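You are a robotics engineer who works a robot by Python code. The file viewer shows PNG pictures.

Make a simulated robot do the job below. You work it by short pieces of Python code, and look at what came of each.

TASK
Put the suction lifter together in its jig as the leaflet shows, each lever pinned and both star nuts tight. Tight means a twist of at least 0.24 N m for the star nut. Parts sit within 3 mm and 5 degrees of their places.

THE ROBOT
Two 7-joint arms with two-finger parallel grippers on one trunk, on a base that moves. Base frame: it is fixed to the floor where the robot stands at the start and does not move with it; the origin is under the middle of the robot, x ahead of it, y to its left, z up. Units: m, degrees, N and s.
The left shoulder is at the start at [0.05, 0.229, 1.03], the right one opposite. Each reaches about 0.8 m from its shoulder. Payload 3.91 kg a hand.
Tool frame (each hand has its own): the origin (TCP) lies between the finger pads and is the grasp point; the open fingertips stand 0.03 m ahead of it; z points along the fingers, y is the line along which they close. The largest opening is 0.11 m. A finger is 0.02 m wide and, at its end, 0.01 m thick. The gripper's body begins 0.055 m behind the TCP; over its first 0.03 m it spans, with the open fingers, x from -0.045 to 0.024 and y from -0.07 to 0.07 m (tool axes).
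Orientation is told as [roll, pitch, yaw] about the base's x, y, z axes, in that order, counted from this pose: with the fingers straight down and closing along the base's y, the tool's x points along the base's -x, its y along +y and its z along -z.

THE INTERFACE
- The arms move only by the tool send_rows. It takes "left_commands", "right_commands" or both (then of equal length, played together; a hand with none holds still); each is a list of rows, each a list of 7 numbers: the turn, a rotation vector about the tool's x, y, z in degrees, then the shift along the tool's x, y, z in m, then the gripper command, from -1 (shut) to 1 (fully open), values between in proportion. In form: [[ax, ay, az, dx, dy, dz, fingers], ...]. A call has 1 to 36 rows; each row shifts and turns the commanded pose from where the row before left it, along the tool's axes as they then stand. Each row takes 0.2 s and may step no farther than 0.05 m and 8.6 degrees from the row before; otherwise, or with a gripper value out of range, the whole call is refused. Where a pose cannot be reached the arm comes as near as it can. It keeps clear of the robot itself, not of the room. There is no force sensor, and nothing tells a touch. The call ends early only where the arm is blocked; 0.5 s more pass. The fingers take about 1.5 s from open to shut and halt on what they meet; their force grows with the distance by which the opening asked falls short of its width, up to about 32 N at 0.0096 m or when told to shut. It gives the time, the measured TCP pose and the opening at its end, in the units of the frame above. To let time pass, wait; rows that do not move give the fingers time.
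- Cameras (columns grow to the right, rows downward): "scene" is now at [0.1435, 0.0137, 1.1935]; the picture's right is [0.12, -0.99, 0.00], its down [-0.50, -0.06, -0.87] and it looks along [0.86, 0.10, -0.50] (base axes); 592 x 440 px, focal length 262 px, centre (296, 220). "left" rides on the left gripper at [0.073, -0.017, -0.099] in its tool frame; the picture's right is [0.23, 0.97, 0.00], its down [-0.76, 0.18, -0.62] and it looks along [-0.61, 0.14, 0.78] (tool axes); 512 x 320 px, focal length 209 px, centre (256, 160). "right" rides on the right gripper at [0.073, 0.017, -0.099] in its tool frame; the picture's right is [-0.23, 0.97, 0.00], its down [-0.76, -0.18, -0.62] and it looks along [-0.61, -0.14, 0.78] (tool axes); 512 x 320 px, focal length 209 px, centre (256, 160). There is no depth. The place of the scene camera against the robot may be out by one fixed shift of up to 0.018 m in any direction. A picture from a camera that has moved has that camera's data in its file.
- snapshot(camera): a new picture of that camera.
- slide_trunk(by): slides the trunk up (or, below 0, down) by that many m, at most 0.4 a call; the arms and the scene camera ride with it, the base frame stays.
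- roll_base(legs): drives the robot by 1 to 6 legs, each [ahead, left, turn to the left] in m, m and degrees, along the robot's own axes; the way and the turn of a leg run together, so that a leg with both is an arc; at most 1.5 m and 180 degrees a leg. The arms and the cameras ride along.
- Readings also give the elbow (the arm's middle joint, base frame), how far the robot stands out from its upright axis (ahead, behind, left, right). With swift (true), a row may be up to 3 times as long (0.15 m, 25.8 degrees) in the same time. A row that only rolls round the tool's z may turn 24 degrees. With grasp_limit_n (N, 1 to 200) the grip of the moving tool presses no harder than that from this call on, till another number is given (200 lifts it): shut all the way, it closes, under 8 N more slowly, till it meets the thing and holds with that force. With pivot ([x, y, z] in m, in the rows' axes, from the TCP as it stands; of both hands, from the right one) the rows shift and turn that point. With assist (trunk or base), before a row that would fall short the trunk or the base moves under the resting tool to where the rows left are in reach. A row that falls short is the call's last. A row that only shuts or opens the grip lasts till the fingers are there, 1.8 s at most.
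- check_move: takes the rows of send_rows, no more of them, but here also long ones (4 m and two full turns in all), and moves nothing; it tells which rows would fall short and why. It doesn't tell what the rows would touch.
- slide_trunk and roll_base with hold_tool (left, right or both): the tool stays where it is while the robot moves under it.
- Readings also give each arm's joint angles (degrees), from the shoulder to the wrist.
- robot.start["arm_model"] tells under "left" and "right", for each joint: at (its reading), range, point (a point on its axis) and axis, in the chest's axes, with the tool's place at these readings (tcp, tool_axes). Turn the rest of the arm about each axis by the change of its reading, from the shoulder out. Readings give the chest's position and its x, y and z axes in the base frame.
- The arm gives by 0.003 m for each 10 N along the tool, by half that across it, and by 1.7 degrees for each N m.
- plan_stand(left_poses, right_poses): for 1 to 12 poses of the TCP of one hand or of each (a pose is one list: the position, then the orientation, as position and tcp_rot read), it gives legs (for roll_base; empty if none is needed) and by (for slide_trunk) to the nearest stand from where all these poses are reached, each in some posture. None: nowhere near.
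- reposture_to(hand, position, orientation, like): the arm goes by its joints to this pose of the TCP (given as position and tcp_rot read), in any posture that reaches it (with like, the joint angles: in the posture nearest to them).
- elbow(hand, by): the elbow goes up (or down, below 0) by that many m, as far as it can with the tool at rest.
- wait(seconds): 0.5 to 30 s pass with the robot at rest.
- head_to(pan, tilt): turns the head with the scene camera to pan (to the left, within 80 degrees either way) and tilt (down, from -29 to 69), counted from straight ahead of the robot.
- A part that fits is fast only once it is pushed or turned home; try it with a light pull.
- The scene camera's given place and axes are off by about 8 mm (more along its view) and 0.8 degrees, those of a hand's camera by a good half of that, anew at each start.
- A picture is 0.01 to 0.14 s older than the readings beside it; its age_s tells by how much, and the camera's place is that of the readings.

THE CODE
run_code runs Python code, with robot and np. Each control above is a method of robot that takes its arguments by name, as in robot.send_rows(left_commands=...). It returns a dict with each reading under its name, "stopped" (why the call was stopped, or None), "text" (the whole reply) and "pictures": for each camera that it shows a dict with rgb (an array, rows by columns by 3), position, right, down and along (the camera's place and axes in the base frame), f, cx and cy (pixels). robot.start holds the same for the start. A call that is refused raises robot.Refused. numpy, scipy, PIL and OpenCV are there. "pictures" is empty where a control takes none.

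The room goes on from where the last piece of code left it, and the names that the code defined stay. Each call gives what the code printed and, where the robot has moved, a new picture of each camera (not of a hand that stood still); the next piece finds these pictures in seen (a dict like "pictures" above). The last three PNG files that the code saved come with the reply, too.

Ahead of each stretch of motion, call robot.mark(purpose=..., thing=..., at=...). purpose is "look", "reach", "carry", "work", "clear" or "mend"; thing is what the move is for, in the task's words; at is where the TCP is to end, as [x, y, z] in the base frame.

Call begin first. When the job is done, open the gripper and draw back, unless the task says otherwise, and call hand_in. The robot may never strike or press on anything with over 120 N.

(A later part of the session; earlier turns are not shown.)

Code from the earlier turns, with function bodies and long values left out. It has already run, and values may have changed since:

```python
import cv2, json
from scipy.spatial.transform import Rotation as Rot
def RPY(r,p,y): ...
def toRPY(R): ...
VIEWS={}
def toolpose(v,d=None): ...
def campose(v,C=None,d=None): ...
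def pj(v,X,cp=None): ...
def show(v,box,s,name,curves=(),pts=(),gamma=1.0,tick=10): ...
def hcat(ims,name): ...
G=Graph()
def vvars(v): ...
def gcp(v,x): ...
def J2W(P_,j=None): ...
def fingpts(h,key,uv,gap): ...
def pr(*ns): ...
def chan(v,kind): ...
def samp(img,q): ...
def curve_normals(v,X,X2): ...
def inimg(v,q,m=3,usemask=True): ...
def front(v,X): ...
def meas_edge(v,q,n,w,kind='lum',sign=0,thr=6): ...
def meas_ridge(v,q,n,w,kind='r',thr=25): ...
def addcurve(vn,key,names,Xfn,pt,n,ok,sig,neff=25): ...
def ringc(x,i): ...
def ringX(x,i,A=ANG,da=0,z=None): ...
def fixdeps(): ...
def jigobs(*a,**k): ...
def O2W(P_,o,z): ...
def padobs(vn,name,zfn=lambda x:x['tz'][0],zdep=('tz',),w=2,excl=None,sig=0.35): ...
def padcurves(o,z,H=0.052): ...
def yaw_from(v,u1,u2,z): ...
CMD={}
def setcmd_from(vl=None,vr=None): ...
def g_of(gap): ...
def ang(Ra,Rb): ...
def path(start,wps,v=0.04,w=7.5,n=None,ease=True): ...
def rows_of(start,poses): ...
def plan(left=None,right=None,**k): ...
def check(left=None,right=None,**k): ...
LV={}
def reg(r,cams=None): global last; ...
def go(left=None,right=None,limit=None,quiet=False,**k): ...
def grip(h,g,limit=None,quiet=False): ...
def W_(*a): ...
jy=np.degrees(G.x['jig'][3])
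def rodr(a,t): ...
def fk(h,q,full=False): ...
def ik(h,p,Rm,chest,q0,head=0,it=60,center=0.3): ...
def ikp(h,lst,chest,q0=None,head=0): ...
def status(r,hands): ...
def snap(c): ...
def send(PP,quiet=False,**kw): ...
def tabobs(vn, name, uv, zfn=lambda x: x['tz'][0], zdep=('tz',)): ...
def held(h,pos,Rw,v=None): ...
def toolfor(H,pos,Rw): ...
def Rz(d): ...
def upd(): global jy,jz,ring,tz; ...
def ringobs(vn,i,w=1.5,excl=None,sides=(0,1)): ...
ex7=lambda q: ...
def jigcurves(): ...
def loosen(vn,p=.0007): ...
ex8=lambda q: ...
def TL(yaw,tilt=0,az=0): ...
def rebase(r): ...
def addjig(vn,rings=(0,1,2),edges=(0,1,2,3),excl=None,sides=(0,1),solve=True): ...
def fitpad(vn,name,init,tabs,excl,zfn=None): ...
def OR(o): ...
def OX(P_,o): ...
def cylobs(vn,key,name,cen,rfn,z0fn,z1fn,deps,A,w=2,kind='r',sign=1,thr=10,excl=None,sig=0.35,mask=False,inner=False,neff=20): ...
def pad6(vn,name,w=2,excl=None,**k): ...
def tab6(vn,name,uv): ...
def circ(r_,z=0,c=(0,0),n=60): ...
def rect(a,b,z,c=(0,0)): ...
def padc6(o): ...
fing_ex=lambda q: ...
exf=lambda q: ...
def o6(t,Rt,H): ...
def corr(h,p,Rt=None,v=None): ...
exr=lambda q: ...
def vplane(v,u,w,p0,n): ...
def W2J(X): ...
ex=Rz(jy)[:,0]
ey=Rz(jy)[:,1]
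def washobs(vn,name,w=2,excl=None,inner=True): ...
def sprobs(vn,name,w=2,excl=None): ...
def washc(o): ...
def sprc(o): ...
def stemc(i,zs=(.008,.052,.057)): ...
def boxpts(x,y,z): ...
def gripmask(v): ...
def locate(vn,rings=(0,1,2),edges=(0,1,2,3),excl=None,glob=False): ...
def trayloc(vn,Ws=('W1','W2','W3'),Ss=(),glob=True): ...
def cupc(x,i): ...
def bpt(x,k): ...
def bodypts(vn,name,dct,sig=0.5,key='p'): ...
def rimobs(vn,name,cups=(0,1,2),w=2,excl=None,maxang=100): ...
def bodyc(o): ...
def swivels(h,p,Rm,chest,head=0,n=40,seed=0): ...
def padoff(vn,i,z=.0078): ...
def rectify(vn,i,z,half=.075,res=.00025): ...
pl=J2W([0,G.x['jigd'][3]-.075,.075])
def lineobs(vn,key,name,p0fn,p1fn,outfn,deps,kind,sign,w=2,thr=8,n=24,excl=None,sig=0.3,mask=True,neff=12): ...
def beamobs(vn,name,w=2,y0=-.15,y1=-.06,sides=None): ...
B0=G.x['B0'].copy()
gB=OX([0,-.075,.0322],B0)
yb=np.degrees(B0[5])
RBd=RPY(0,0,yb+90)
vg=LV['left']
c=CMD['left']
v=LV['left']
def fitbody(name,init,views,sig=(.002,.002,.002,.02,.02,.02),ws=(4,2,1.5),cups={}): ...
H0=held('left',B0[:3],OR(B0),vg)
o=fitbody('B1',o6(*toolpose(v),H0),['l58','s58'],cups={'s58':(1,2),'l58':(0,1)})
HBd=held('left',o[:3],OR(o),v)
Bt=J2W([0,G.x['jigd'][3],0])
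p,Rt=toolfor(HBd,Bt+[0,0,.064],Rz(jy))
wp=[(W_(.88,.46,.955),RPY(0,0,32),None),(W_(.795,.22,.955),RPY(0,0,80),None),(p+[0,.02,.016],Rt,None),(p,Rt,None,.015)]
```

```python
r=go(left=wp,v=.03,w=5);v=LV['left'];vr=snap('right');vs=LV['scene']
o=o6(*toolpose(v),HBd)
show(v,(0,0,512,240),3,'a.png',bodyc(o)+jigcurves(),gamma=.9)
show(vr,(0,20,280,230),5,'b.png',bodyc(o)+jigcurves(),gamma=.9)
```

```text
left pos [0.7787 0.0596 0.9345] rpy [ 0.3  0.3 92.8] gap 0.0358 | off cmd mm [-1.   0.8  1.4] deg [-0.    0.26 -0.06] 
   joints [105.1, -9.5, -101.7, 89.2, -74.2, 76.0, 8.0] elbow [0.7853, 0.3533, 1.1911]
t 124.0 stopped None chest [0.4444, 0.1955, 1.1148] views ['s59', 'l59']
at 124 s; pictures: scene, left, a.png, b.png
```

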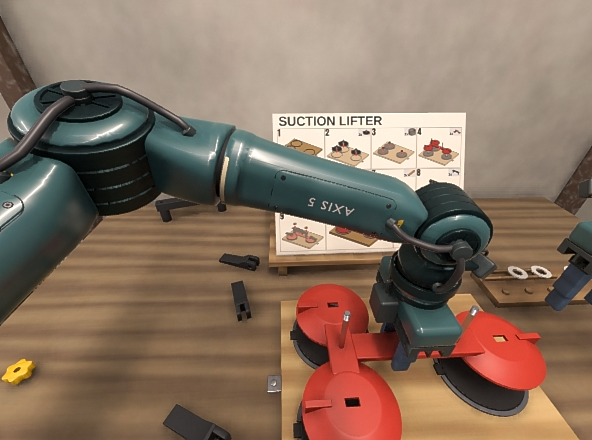

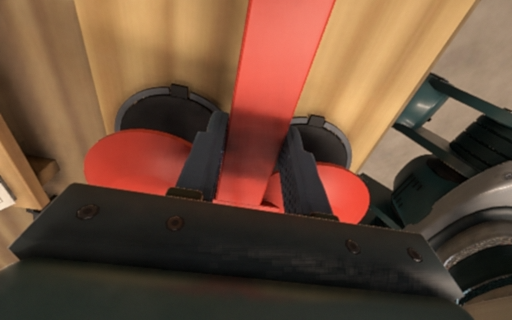

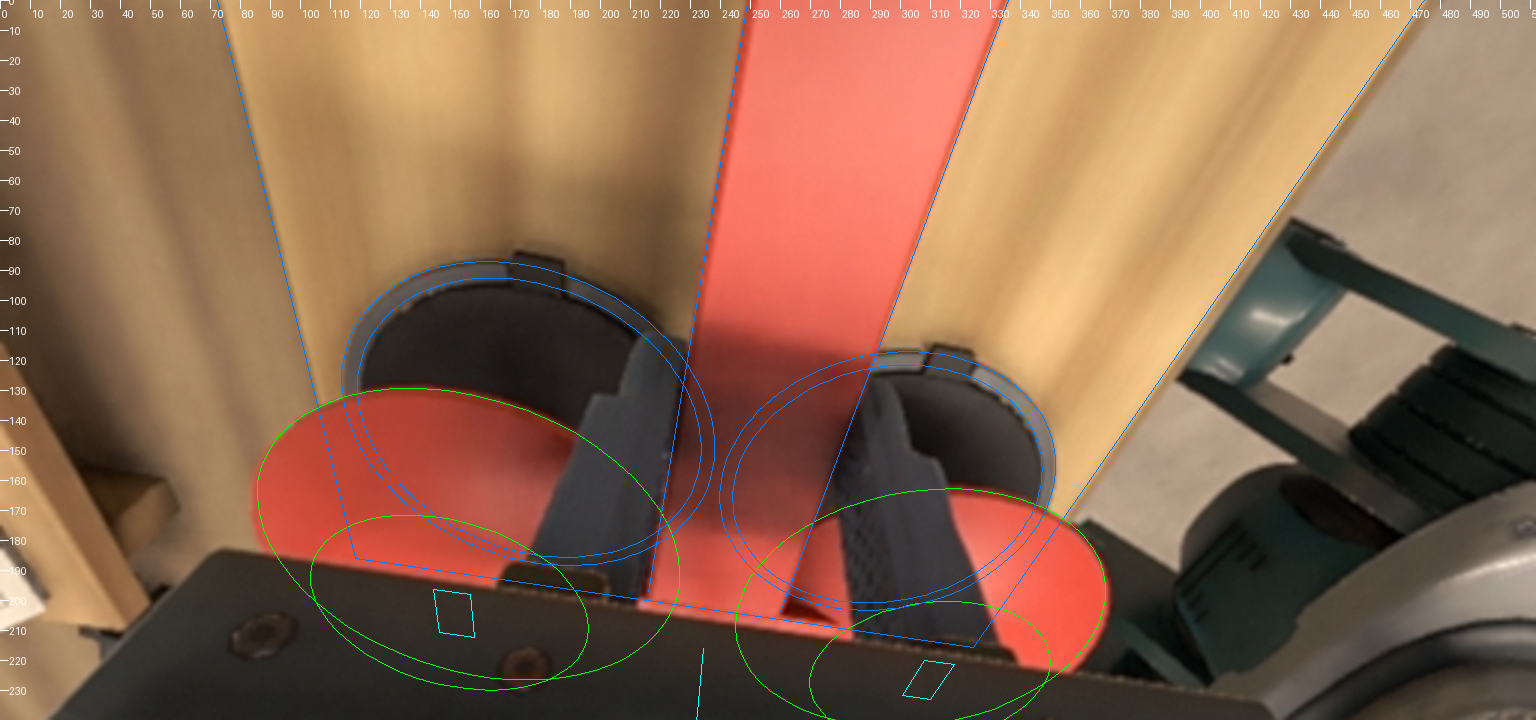

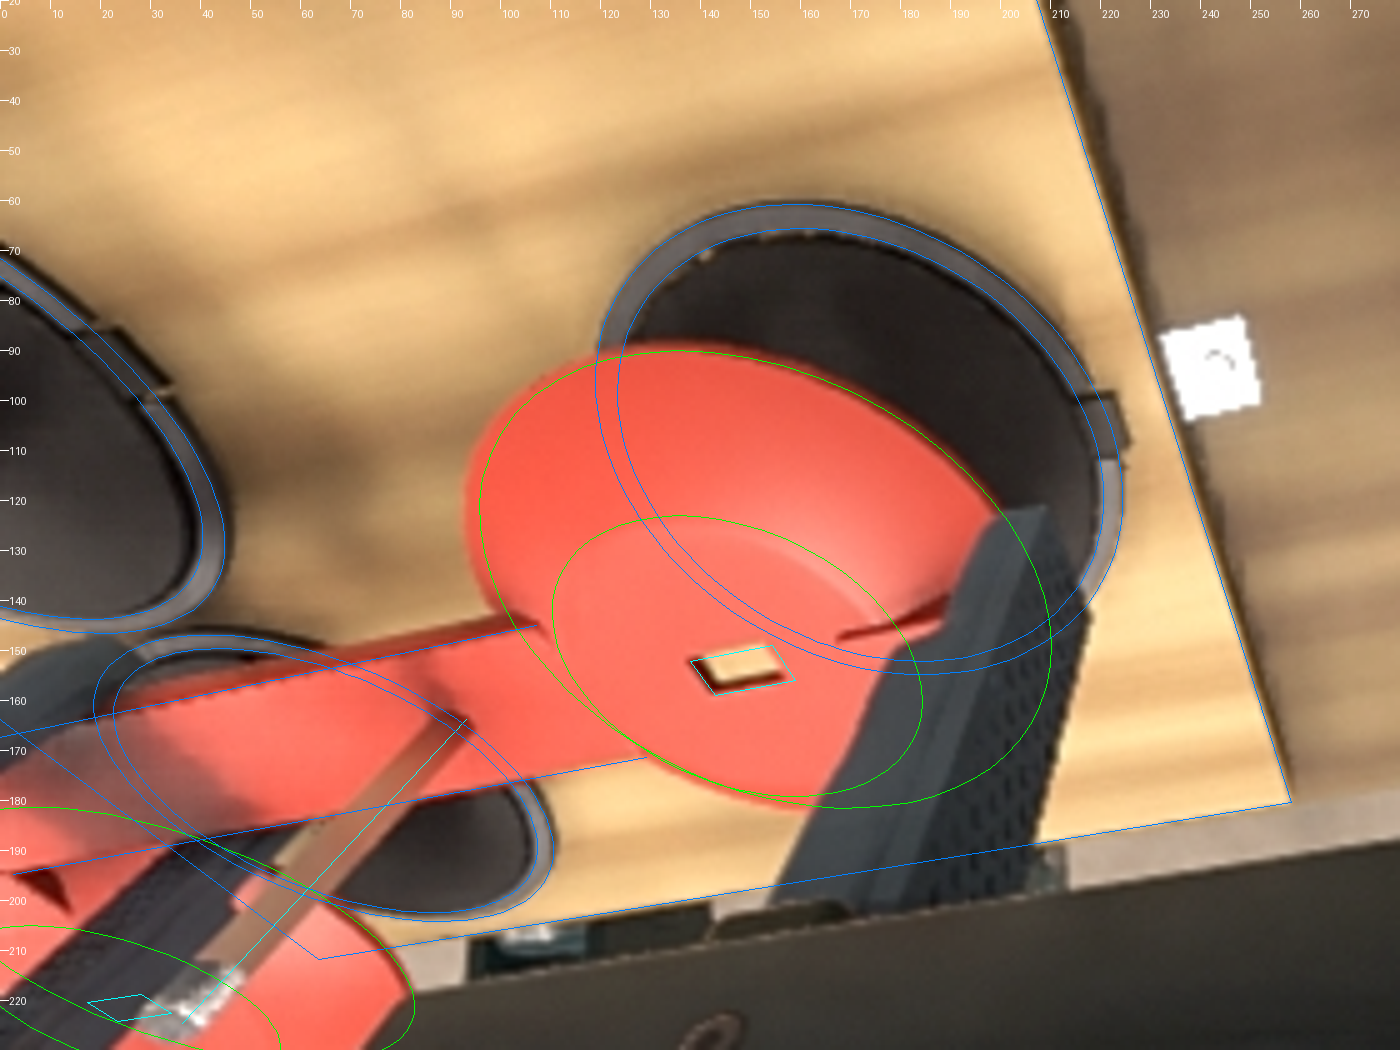

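```python
def redmask(v,dil=5):
    a=v['rgb'].astype(float);m=((a[...,0]-a[...,1])>0.38*a[...,0])&(a[...,0]>50)
    return cv2.dilate(m.astype(np.uint8),np.ones((dil,dil),np.uint8))>0
def notred(v,dil=7):
    m=redmask(v,dil);H,W=m.shape
    return lambda q:m[np.clip(np.nan_to_num(q[:,1]).astype(int),0,H-1),np.clip(np.nan_to_num(q[:,0]).astype(int),0,W-1)]
G.var('rimh',[.003],.002)
def rimobs(vn,name,cups=(0,1,2),w=2,excl=None,maxang=100):
    v=VIEWS[vn];t,_=campose(v);o=G.x[name];tl=OR(o).T@(t-o[:3])
    for i in cups:
        dv=tl-cupc(G.x,i);a0=np.arctan2(dv[1],dv[0]);A=a0+np.radians(np.arange(-maxang,maxang+1,4.))
        P_=cupc(G.x,i)+G.x['bodyd'][2]*np.stack([np.cos(A),np.sin(A),A*0],1)
        Q=P_+(tl-P_)*((.02-P_[:,2])/(tl[2]-P_[:,2]))[:,None]
        hid=lambda Z:((abs(Z[:,0])<.022)&(Z[:,1]<.02)&(Z[:,1]>-.2))|((abs(Z[:,1])<.022)&(abs(Z[:,0])<.05))|((abs(Z[:,0]-cupc(G.x,i)[0])<.008)&((Z[:,1]>.02)|(Z[:,1]<-.245)))
        A=A[~hid(Q)&~hid(P_)]
        cylobs(vn,name+'rim%d'%i,name,lambda x,i=i:cupc(x,i),lambda x:x['bodyd'][2],lambda x:0,lambda x:x['rimh'][0],['bodyd','rimh'],A,w,'rg',-1,10,excl,0.3,mask=True,neff=15)
for vn in('l12','l13','s2','s1','l1','s13','s54'): rimobs(vn,'B0',w=1.5,maxang=95)
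rimobs('l54','B0',w=1.5,maxang=180);rimobs('l55','B0',(0,1),w=1.5,maxang=100)
for k in list(G.F):
    if isinstance(k,tuple) and k[1].startswith('B1'): G.F.pop(k)
locate('l59',(0,1),(0,2),notred(v));locate('r59',(0,1,2),(0,1),notred(vr));locate('s59',(1,2),(1,2,3),notred(vs))
G.var('B2',o,(.003,.003,.003,.02,.02,.02))
for w in(4,2,1.5):
    rimobs('l59','B2',(0,1),w);beamobs('l59','B2',w);rimobs('r59','B2',(2,),w,maxang=110);beamobs('r59','B2',w,-.17,-.11);rimobs('s59','B2',(0,1,2),w,maxang=180)
    G.solve(free=['B2'] if w>2 else None)
upd();Bt=J2W([0,G.x['jigd'][3],0])
def slotoff(o):
    for i in range(3): print(' slot',i,'minus stem (jig axes, mm)',((W2J(OX(cupc(G.x,i)+[0,0,.015],o))-ringc(G.x,i))*1000).round(2))
o=G.x['B2'];print(np.degrees(o[3:]),jy,G.sd['B2']);slotoff(o);pr('bodyd','rimh','jigd');G.report('B2')
show(vr,(80,70,230,190),9,'b.png',bodyc(o),gamma=.9)
show(vs,(280,275,560,440),5.5,'a.png',bodyc(o),gamma=.9)
```

```text
l59 n 66 mad 0.35 d [ 0.5 -0.7  0. ] sd [0.2 0.1 0.1] pose [0.7793 0.0589 0.9346] ('off cmd', array([-0.4,  0.2,  1.5]))
r59 n 120 mad 0.64 d [ 0.1  0.1 -0.4] sd [0.2 0.1 0.3] pose [ 0.8201 -0.2005  0.9847] ('off cmd', array([ 0.5,  0.4, -0.8]))
s59 n 85 mad 0.66 d [-0.2  0.4 -0.9] sd [0.5 0.5 0.4] pose [0.5854 0.1953 1.2679] 
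[-0.2808  0.3433  2.8257] 2.8118222629672323 [0.0002 0.0002 0.0004 0.001  0.0013 0.0006]
 slot 0 minus stem (jig axes, mm) [-0.55  1.19 79.55]
 slot 1 minus stem (jig axes, mm) [-0.51  1.22 78.71]
 slot 2 minus stem (jig axes, mm) [-0.47  1.41 80.16]
bodyd [0.0671 0.2252 0.0578 0.0191 0.035  0.0045 0.009  0.1596 0.0902 0.018  0.0174] +- [0.0001 0.0001 0.0001 0.0003 0.005  0.002  0.002  0.0004 0.0005 0.0001 0.0002]
rimh [0.0036] +- [0.0002]
jigd [ 0.1442  0.1944  0.0671  0.1103 -0.1151  0.0625] +- [0.0001 0.0001 0.     0.0001 0.0001 0.0001]
('r16', 'pB2') 44 rms 0.26 med 0.05
('r16', 'tabpB2') 8 rms 1.09 med 0.45
('l59', 'B2rim0') 19 rms 1.37 med -0.30
('l59', 'B2rim1') 25 rms 1.19 med -0.84
('l59', 'B2beam1') 12 rms 0.41 med -0.08
('l59', 'B2beam-1') 15 rms 0.27 med 0.02
('r59', 'B2rim2') 33 rms 0.71 med -0.35
('r59', 'B2beam-1') 20 rms 1.47 med -1.29
('s59', 'B2rim0') 37 rms 0.31 med -0.01
('s59', 'B2rim1') 63 rms 0.29 med -0.03
('s59', 'B2rim2') 59 rms 0.47 med -0.02
at 124 s; pictures: b.png, a.png
```

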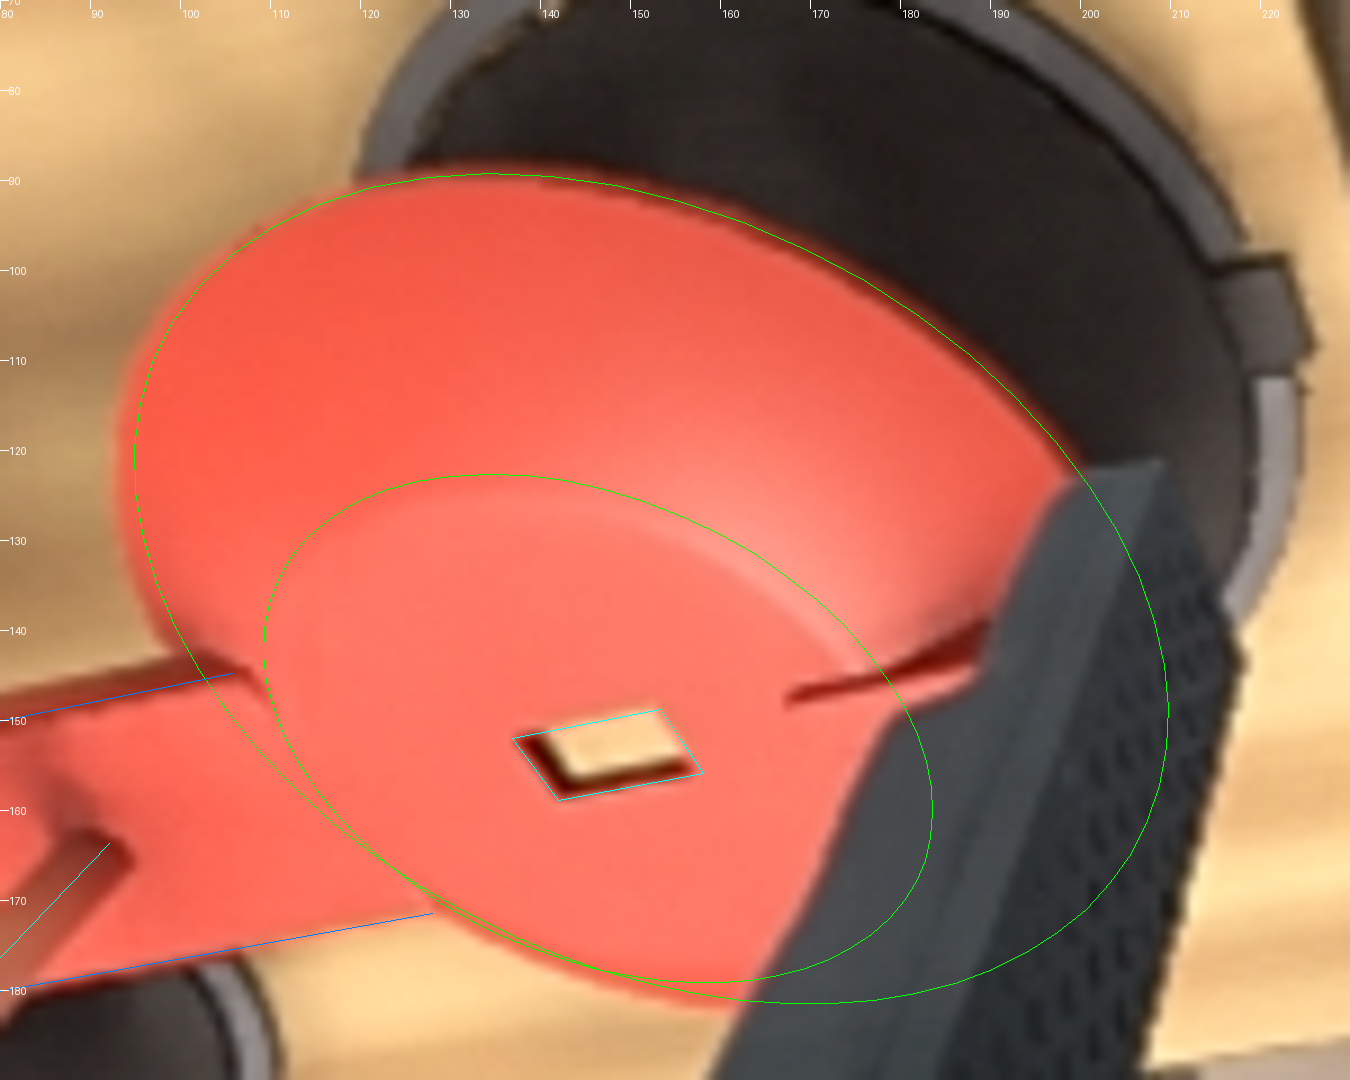

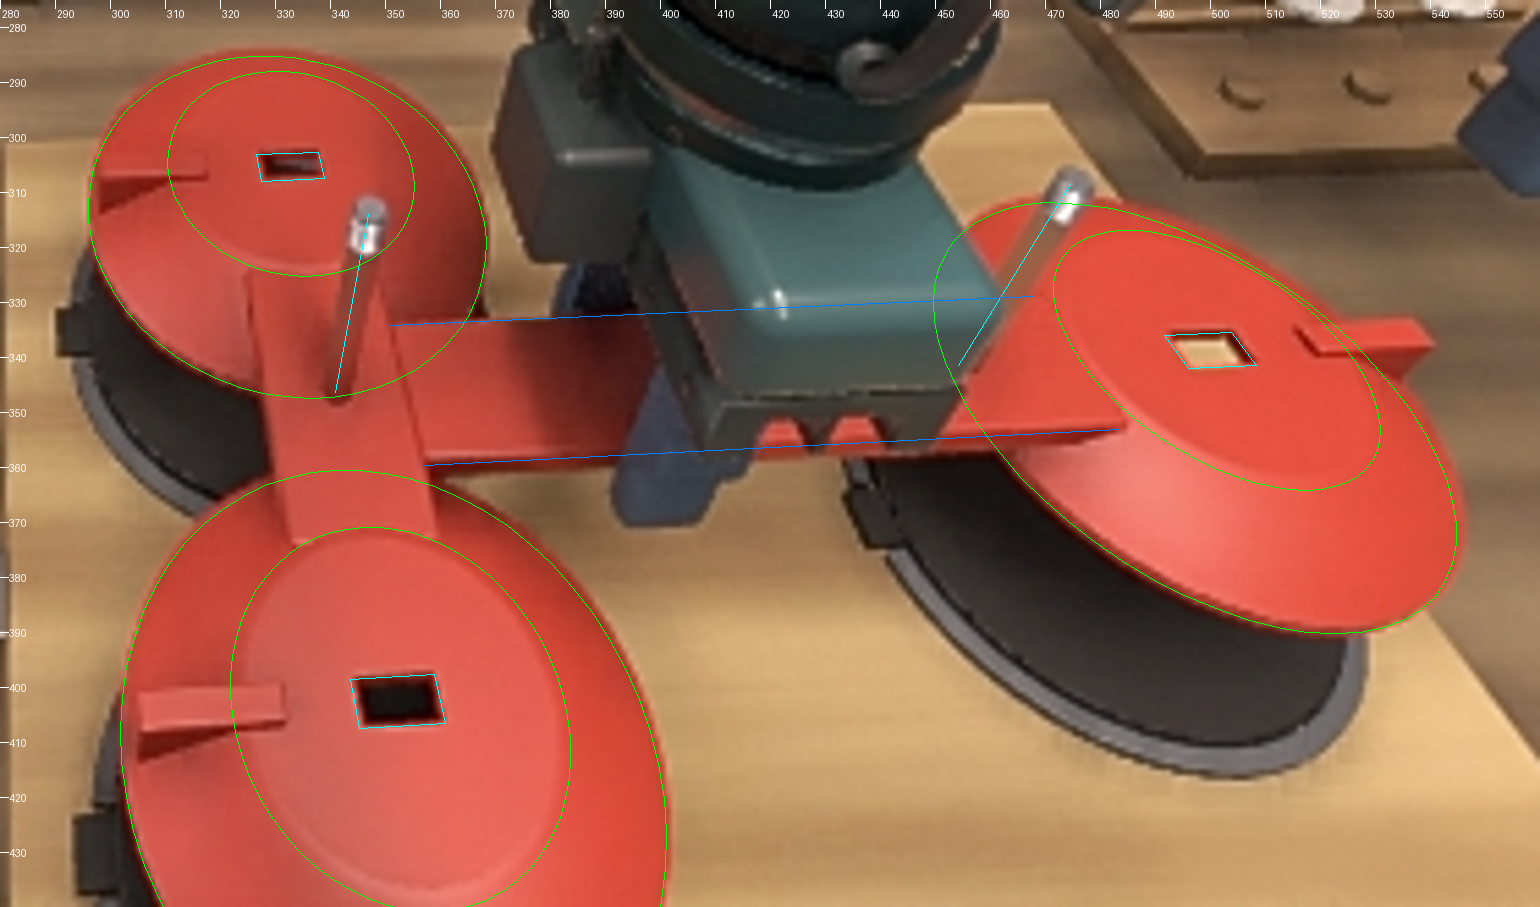

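```python
HBd=held('left',o[:3],OR(o),VIEWS['l59'])
tgt=lambda zb,dx=0,dy=-.00015:toolfor(HBd,J2W([dx,G.x['jigd'][3]+dy,zb]),Rz(jy))
p,Rt=corr('left',*tgt(.0445));print((p-CMD['left'][0])*1000)
r=go(left=[(p,Rt,None,.008)]);v=LV['left'];vr=snap('right');vs=LV['scene']
def measbody(name,v,vr,vs):
    locate(v['name'],(0,1),(0,2),notred(v));locate(vr['name'],(0,1,2),(0,1),notred(vr));locate(vs['name'],(1,2),(1,2,3),notred(vs))
    G.var(name,o6(*toolpose(v),HBd),(.002,.002,.002,.02,.02,.02));print('by hand pose:');slotoff(G.x[name])
    for w in(2.5,1.5):
        rimobs(v['name'],name,(0,1),w);beamobs(v['name'],name,w);rimobs(vr['name'],name,(2,),w,maxang=110);rimobs(vs['name'],name,(0,1,2),w,maxang=180)
        G.solve(free=[name,'v_'+v['name'],'v_'+vr['name'],'v_'+vs['name']])
    o=G.x[name];print('fit',np.degrees(o[3:]),jy);slotoff(o);return o
o=measbody('B3',v,vr,vs)
show(vr,(110,90,200,170),10,'b.png',bodyc(o)+stemc(2,(.057,)),gamma=.9)
show(vs,(280,285,560,440),5.5,'a.png',gamma=.9)
```

```text
[  0.4626  -1.4212 -19.9735]
left pos [0.7799 0.0579 0.9132] rpy [-0.2  0.4 92.8] gap 0.0358 | off cmd mm [-0.2  0.6  0. ] deg [-0.33  0.08 -0.03] 
   joints [103.4, -10.2, -103.8, 89.1, -76.3, 74.0, 8.5] elbow [0.7878, 0.3498, 1.1794]
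t 125.3 stopped None chest [0.4452, 0.1951, 1.1144] views ['s60', 'l60']
l60 n 59 mad 0.45 d [ 0.1 -0.3  0.7] sd [0.2 0.1 0.1] pose [0.78   0.0576 0.9139] ('off cmd', array([-0.1,  0.3,  0.7]))
r60 n 106 mad 0.67 d [-0.2 -0.3 -0.8] sd [0.2 0.1 0.3] pose [ 0.8202 -0.2006  0.9846] ('off cmd', array([ 0.5,  0.3, -0.9]))
s60 n 89 mad 0.44 d [-0.4  0.3 -0.8] sd [0.5 0.4 0.4] pose [0.5851 0.1952 1.268 ] 
by hand pose:
 slot 0 minus stem (jig axes, mm) [ 0.36 -0.41 58.4 ]
 slot 1 minus stem (jig axes, mm) [ 0.41 -0.55 58.75]
 slot 2 minus stem (jig axes, mm) [ 0.16 -0.27 59.47]
fit [-0.3149 -0.1802  2.8038] 2.8118222629672323
 slot 0 minus stem (jig axes, mm) [ 0.49 -0.23 58.02]
 slot 1 minus stem (jig axes, mm) [ 0.54 -0.25 58.4 ]
 slot 2 minus stem (jig axes, mm) [ 0.48 -0.03 59.48]
at 125 s; pictures: scene, left, b.png, a.png
```

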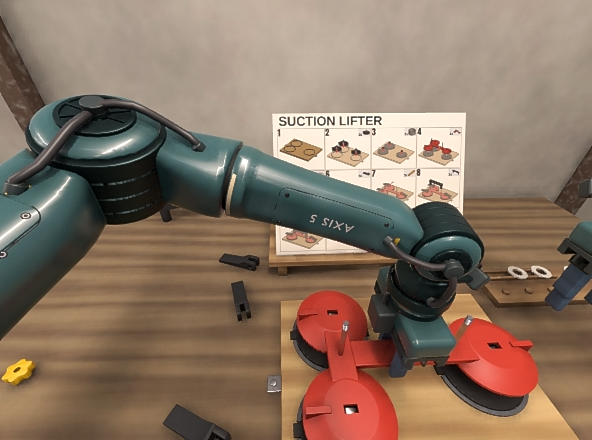

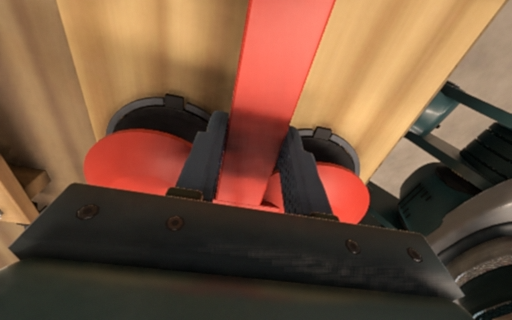

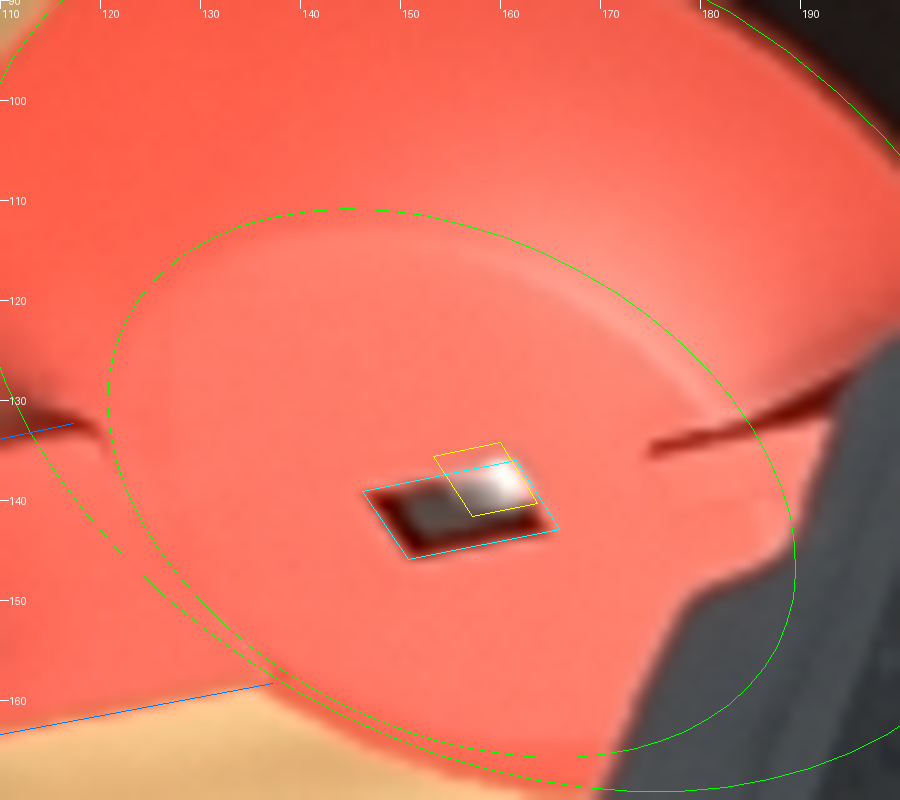

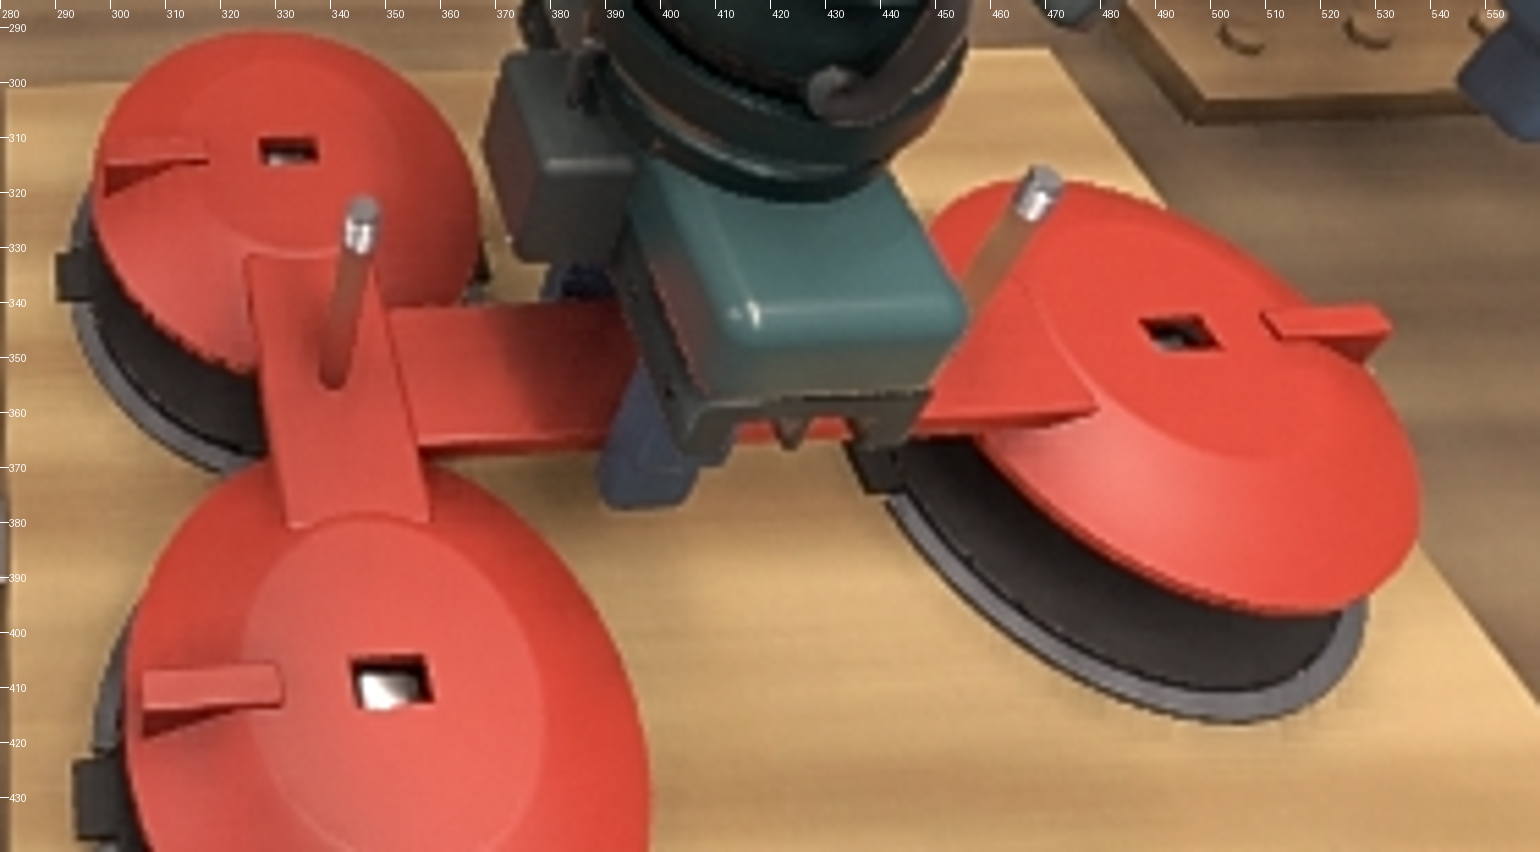

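```python
c=CMD['left'];d=-ex*.0004
send({'left':[(c[0]+d+[0,0,-z],c[1],-1.) for z in(.0005,.0012,.0025,.004,.0055,.007)]});v=LV['left'];vr=snap('right');vs=LV['scene']
o=measbody('B4',v,vr,vs)
show(vr,(110,90,200,170),10,'b.png',gamma=.9)
show(vs,(280,285,560,440),5.5,'a.png',gamma=.9)
```

```text
left pos [0.7802 0.0571 0.9071] rpy [-0.1  0.4 92.8] gap 0.0358 | off cmd mm [ 0.4 -0.2  0.9] deg [-0.33  0.11 -0.06] 
   joints [102.8, -10.5, -104.4, 89.0, -76.9, 73.5, 8.7] elbow [0.7884, 0.3509, 1.176]
t 126.7 stopped None chest [0.4452, 0.1952, 1.1144] views ['s61', 'l61']
l61 n 57 mad 0.49 d [-0.5  0.1  0.4] sd [0.2 0.1 0.1] pose [0.7797 0.0572 0.9075] ('off cmd', array([-0.1, -0.1,  1.3]))
r61 n 100 mad 0.69 d [-0.2 -0.2 -0.9] sd [0.2 0.1 0.3] pose [ 0.8202 -0.2005  0.9846] ('off cmd', array([ 0.5,  0.4, -0.9]))
s61 n 98 mad 0.54 d [-0.5  0.4 -0.8] sd [0.4 0.4 0.4] pose [0.5851 0.1953 1.268 ] 
by hand pose:
 slot 0 minus stem (jig axes, mm) [-0.02 -0.78 52.08]
 slot 1 minus stem (jig axes, mm) [ 0.02 -0.94 52.32]
 slot 2 minus stem (jig axes, mm) [-0.28 -0.66 53.02]
fit [-0.3309 -0.131   2.7784] 2.8118222629672323
 slot 0 minus stem (jig axes, mm) [ 0.09 -0.61 51.58]
 slot 1 minus stem (jig axes, mm) [ 0.14 -0.69 51.85]
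 slot 2 minus stem (jig axes, mm) [-0.02 -0.45 53.04]
at 127 s; pictures: scene, left, b.png, a.png
```

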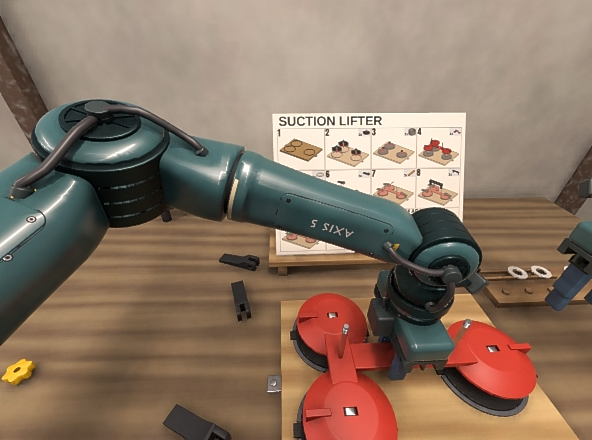

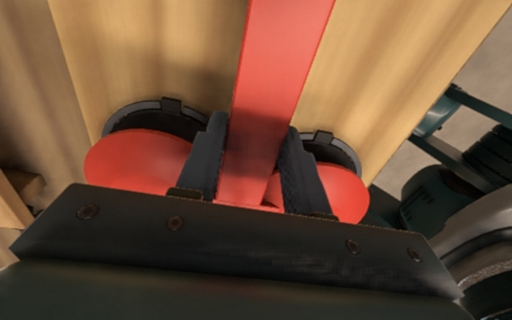

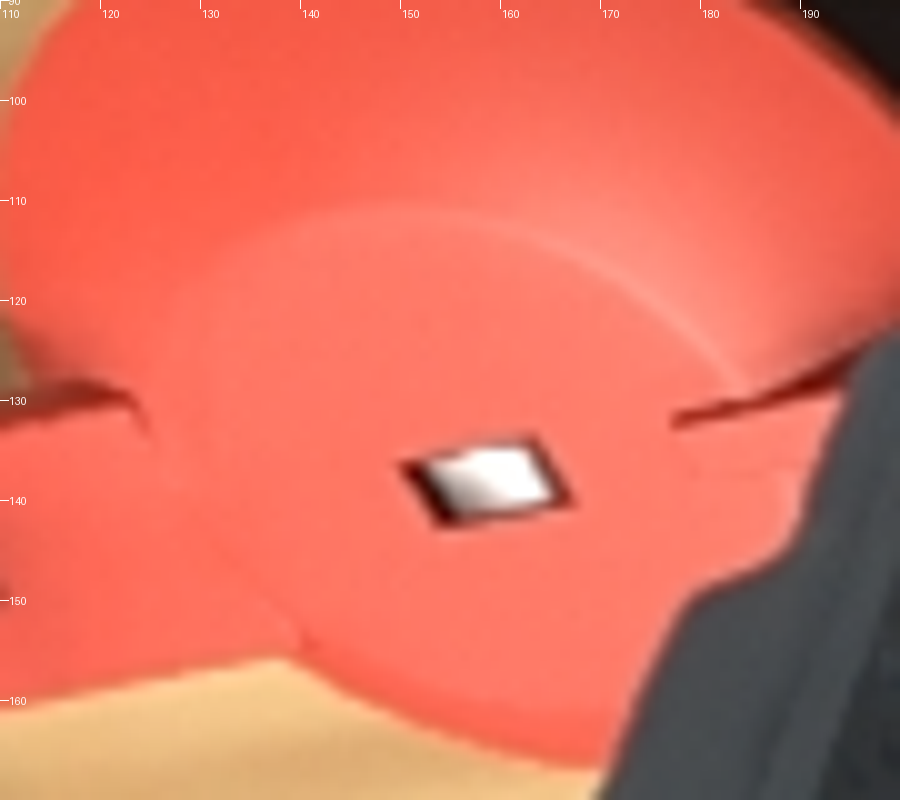

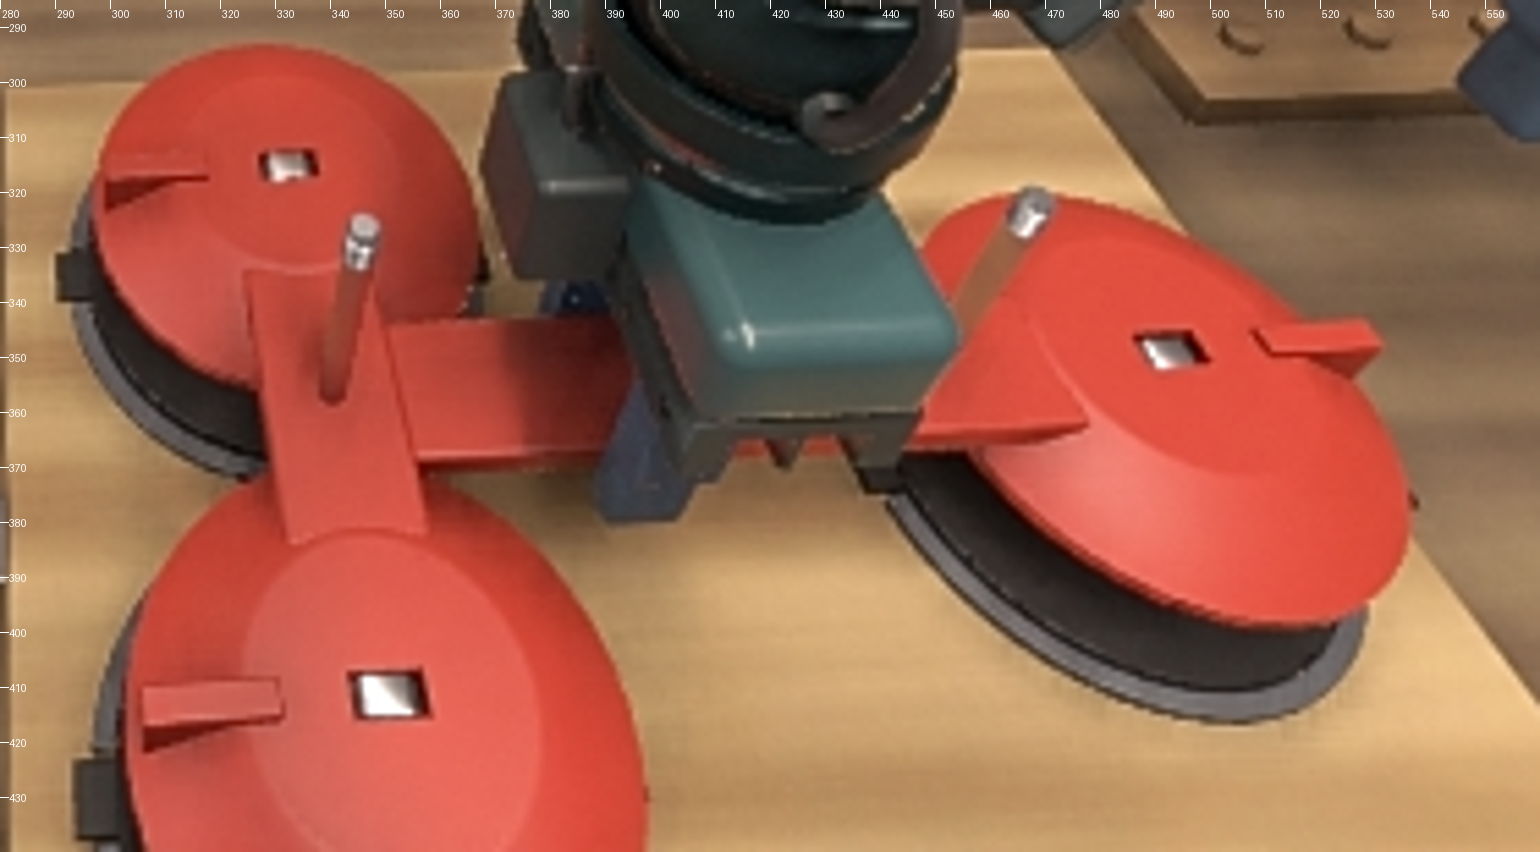

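```python
c=CMD['left'];d=ey*.0004
go(left=[(c[0]+d+[0,0,-.003],None,None,.002),(c[0]+d+[0,0,-.009],None,None,.003),(c[0]+d+[0,0,-.0285],None,None,.005)]);v=LV['left'];vr=snap('right');vs=LV['scene']
o=measbody('B5',v,vr,vs)
show(vr,(100,50,240,170),8,'b.png',gamma=.9)
show(vs,(280,285,560,440),5.5,'a.png',gamma=.9)
```

```text
left pos [0.7796 0.0583 0.8791] rpy [ 0.   0.2 92.8] gap 0.0358 | off cmd mm [-0.2  0.6  1.4] deg [-0.14  0.28  0.01] 
   joints [100.0, -11.3, -107.2, 88.4, -79.1, 71.2, 9.1] elbow [0.7905, 0.3456, 1.1611]
t 128.9 stopped None chest [0.4453, 0.1951, 1.1144] views ['s62', 'l62']
l62 n 61 mad 0.60 d [ 0.2 -0.6  0.2] sd [0.2 0.1 0.1] pose [0.7798 0.0577 0.8792] ('off cmd', array([0. , 0. , 1.6]))
r62 n 96 mad 0.66 d [-0.5 -0.1 -1. ] sd [0.2 0.1 0.3] pose [ 0.82   -0.2004  0.9844] ('off cmd', array([ 0.4,  0.5, -1.1]))
s62 n 109 mad 0.43 d [-0.5  0.2 -0.7] sd [0.5 0.4 0.4] pose [0.5851 0.1951 1.2681] 
by hand pose:
 slot 0 minus stem (jig axes, mm) [ 0.03 -0.22 24.16]
 slot 1 minus stem (jig axes, mm) [ 0.08 -0.32 24.11]
 slot 2 minus stem (jig axes, mm) [-0.11 -0.07 24.4 ]
fit [-0.095  -0.0032  2.7343] 2.8118222629672323
 slot 0 minus stem (jig axes, mm) [ 0.21  0.33 24.27]
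 slot 1 minus stem (jig axes, mm) [ 0.26  0.14 24.27]
 slot 2 minus stem (jig axes, mm) [-0.07  0.44 24.64]
at 129 s; pictures: scene, left, b.png, a.png
```

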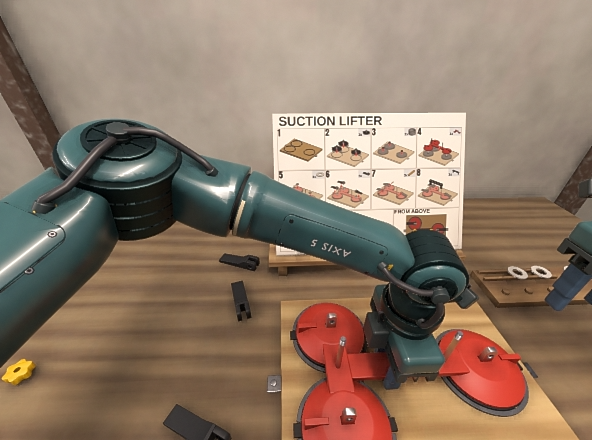

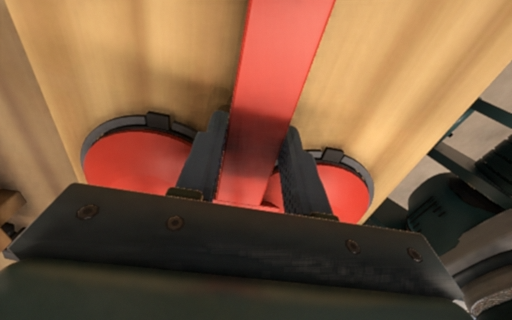

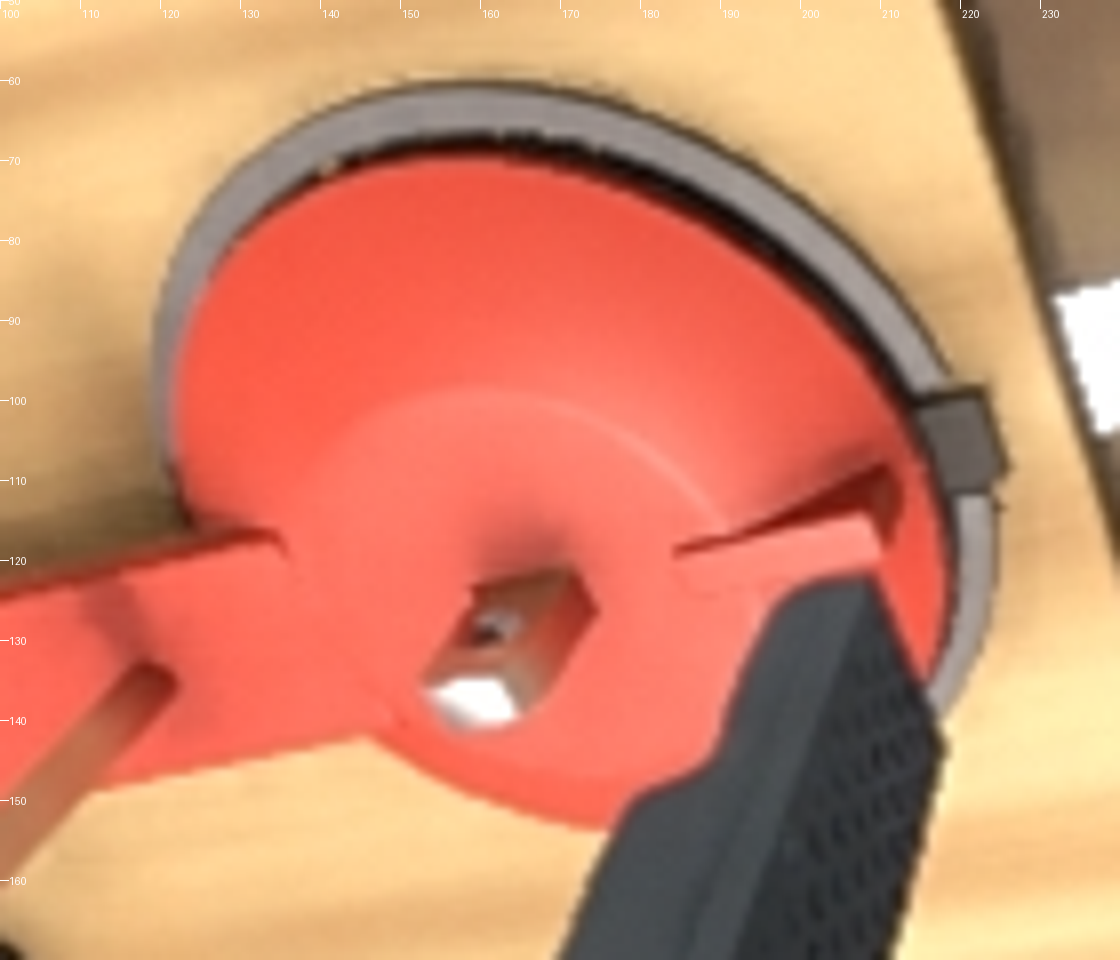

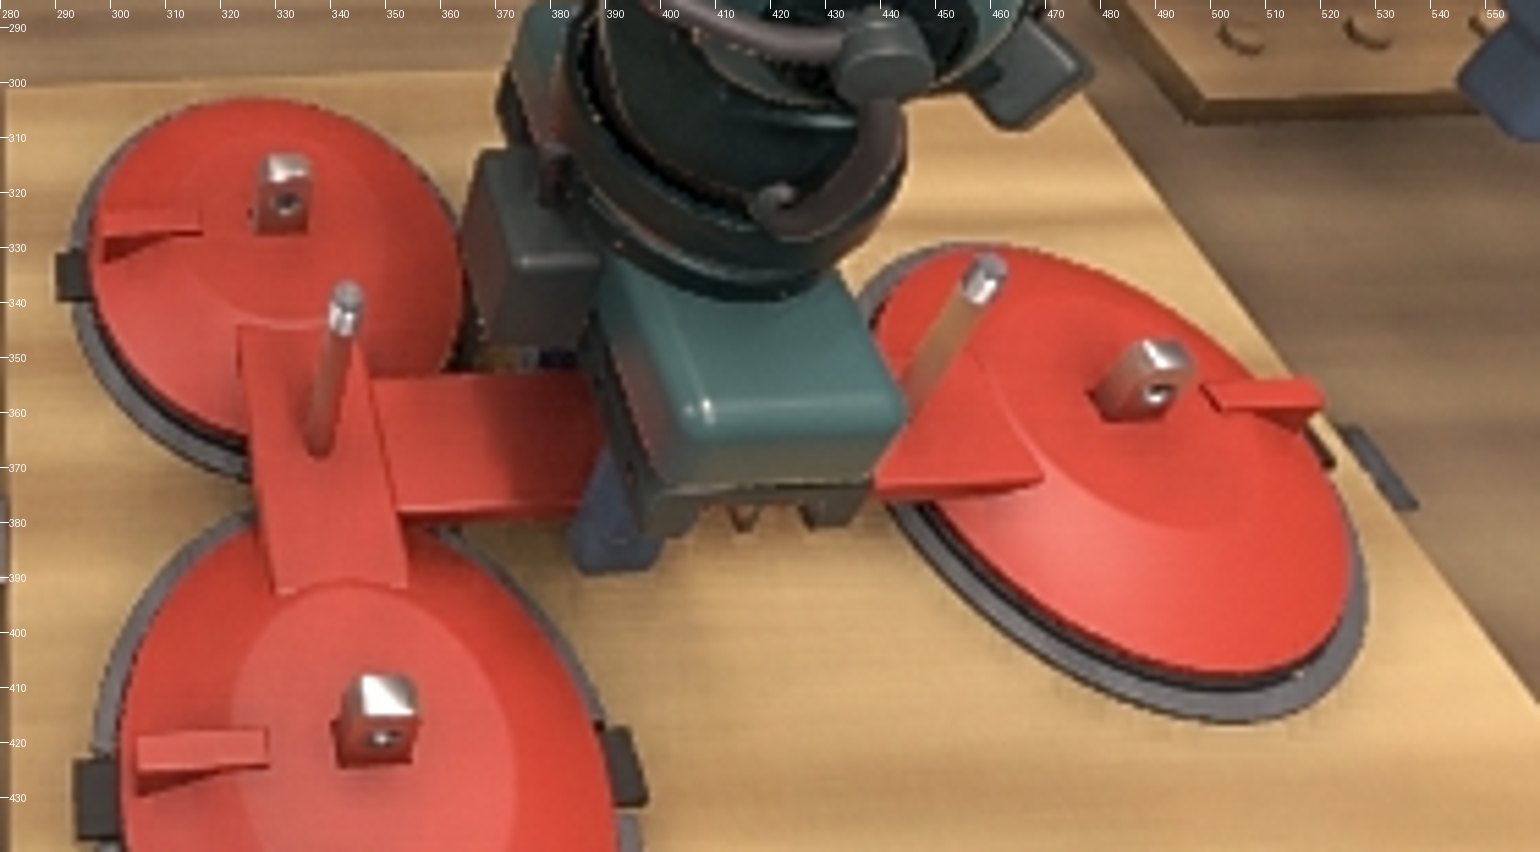

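```python
c=CMD['left'];p=c[0]+[0,0,-.0016]
send({'left':[(p,c[1],-1.),(p,c[1],-1.)]},quiet=True)
robot.mark(purpose='clear',thing='red body',at=[.87,.34,.99])
grip('left',g_of(.052),quiet=True);vrel=snap('left');vr=snap('right');vs=snap('scene')
c=CMD['left']
r=go(left=[(c[0]+[0,0,.06],None,None,.025),(c[0]+[.005,.02,.108],None,None),(W_(.83,.22,.995),None,g_of(.07)),(W_(.87,.34,.98),None,g_of(.075))])
vs2=LV['scene'];vr2=snap('right');vl2=LV['left']
show(vs2,(280,285,560,440),5.5,'a.png',gamma=.9)
show(vl2,(0,0,512,200),3,'b.png',gamma=.55)
```

```text
left pos [0.8701 0.3407 0.9798] rpy [-0.2  0.4 92.6] gap 0.0749 | off cmd mm [ 0.1  0.7 -0.2] deg [-0.34  0.07 -0.21] 
   joints [110.0, 39.8, -104.1, 108.7, -75.9, 83.8, -21.2] elbow [0.7312, 0.6079, 1.1951]
t 133.3 stopped None chest [0.4449, 0.1953, 1.1142] views ['s65', 'l65']
at 133 s; pictures: scene, left, a.png, b.png
```

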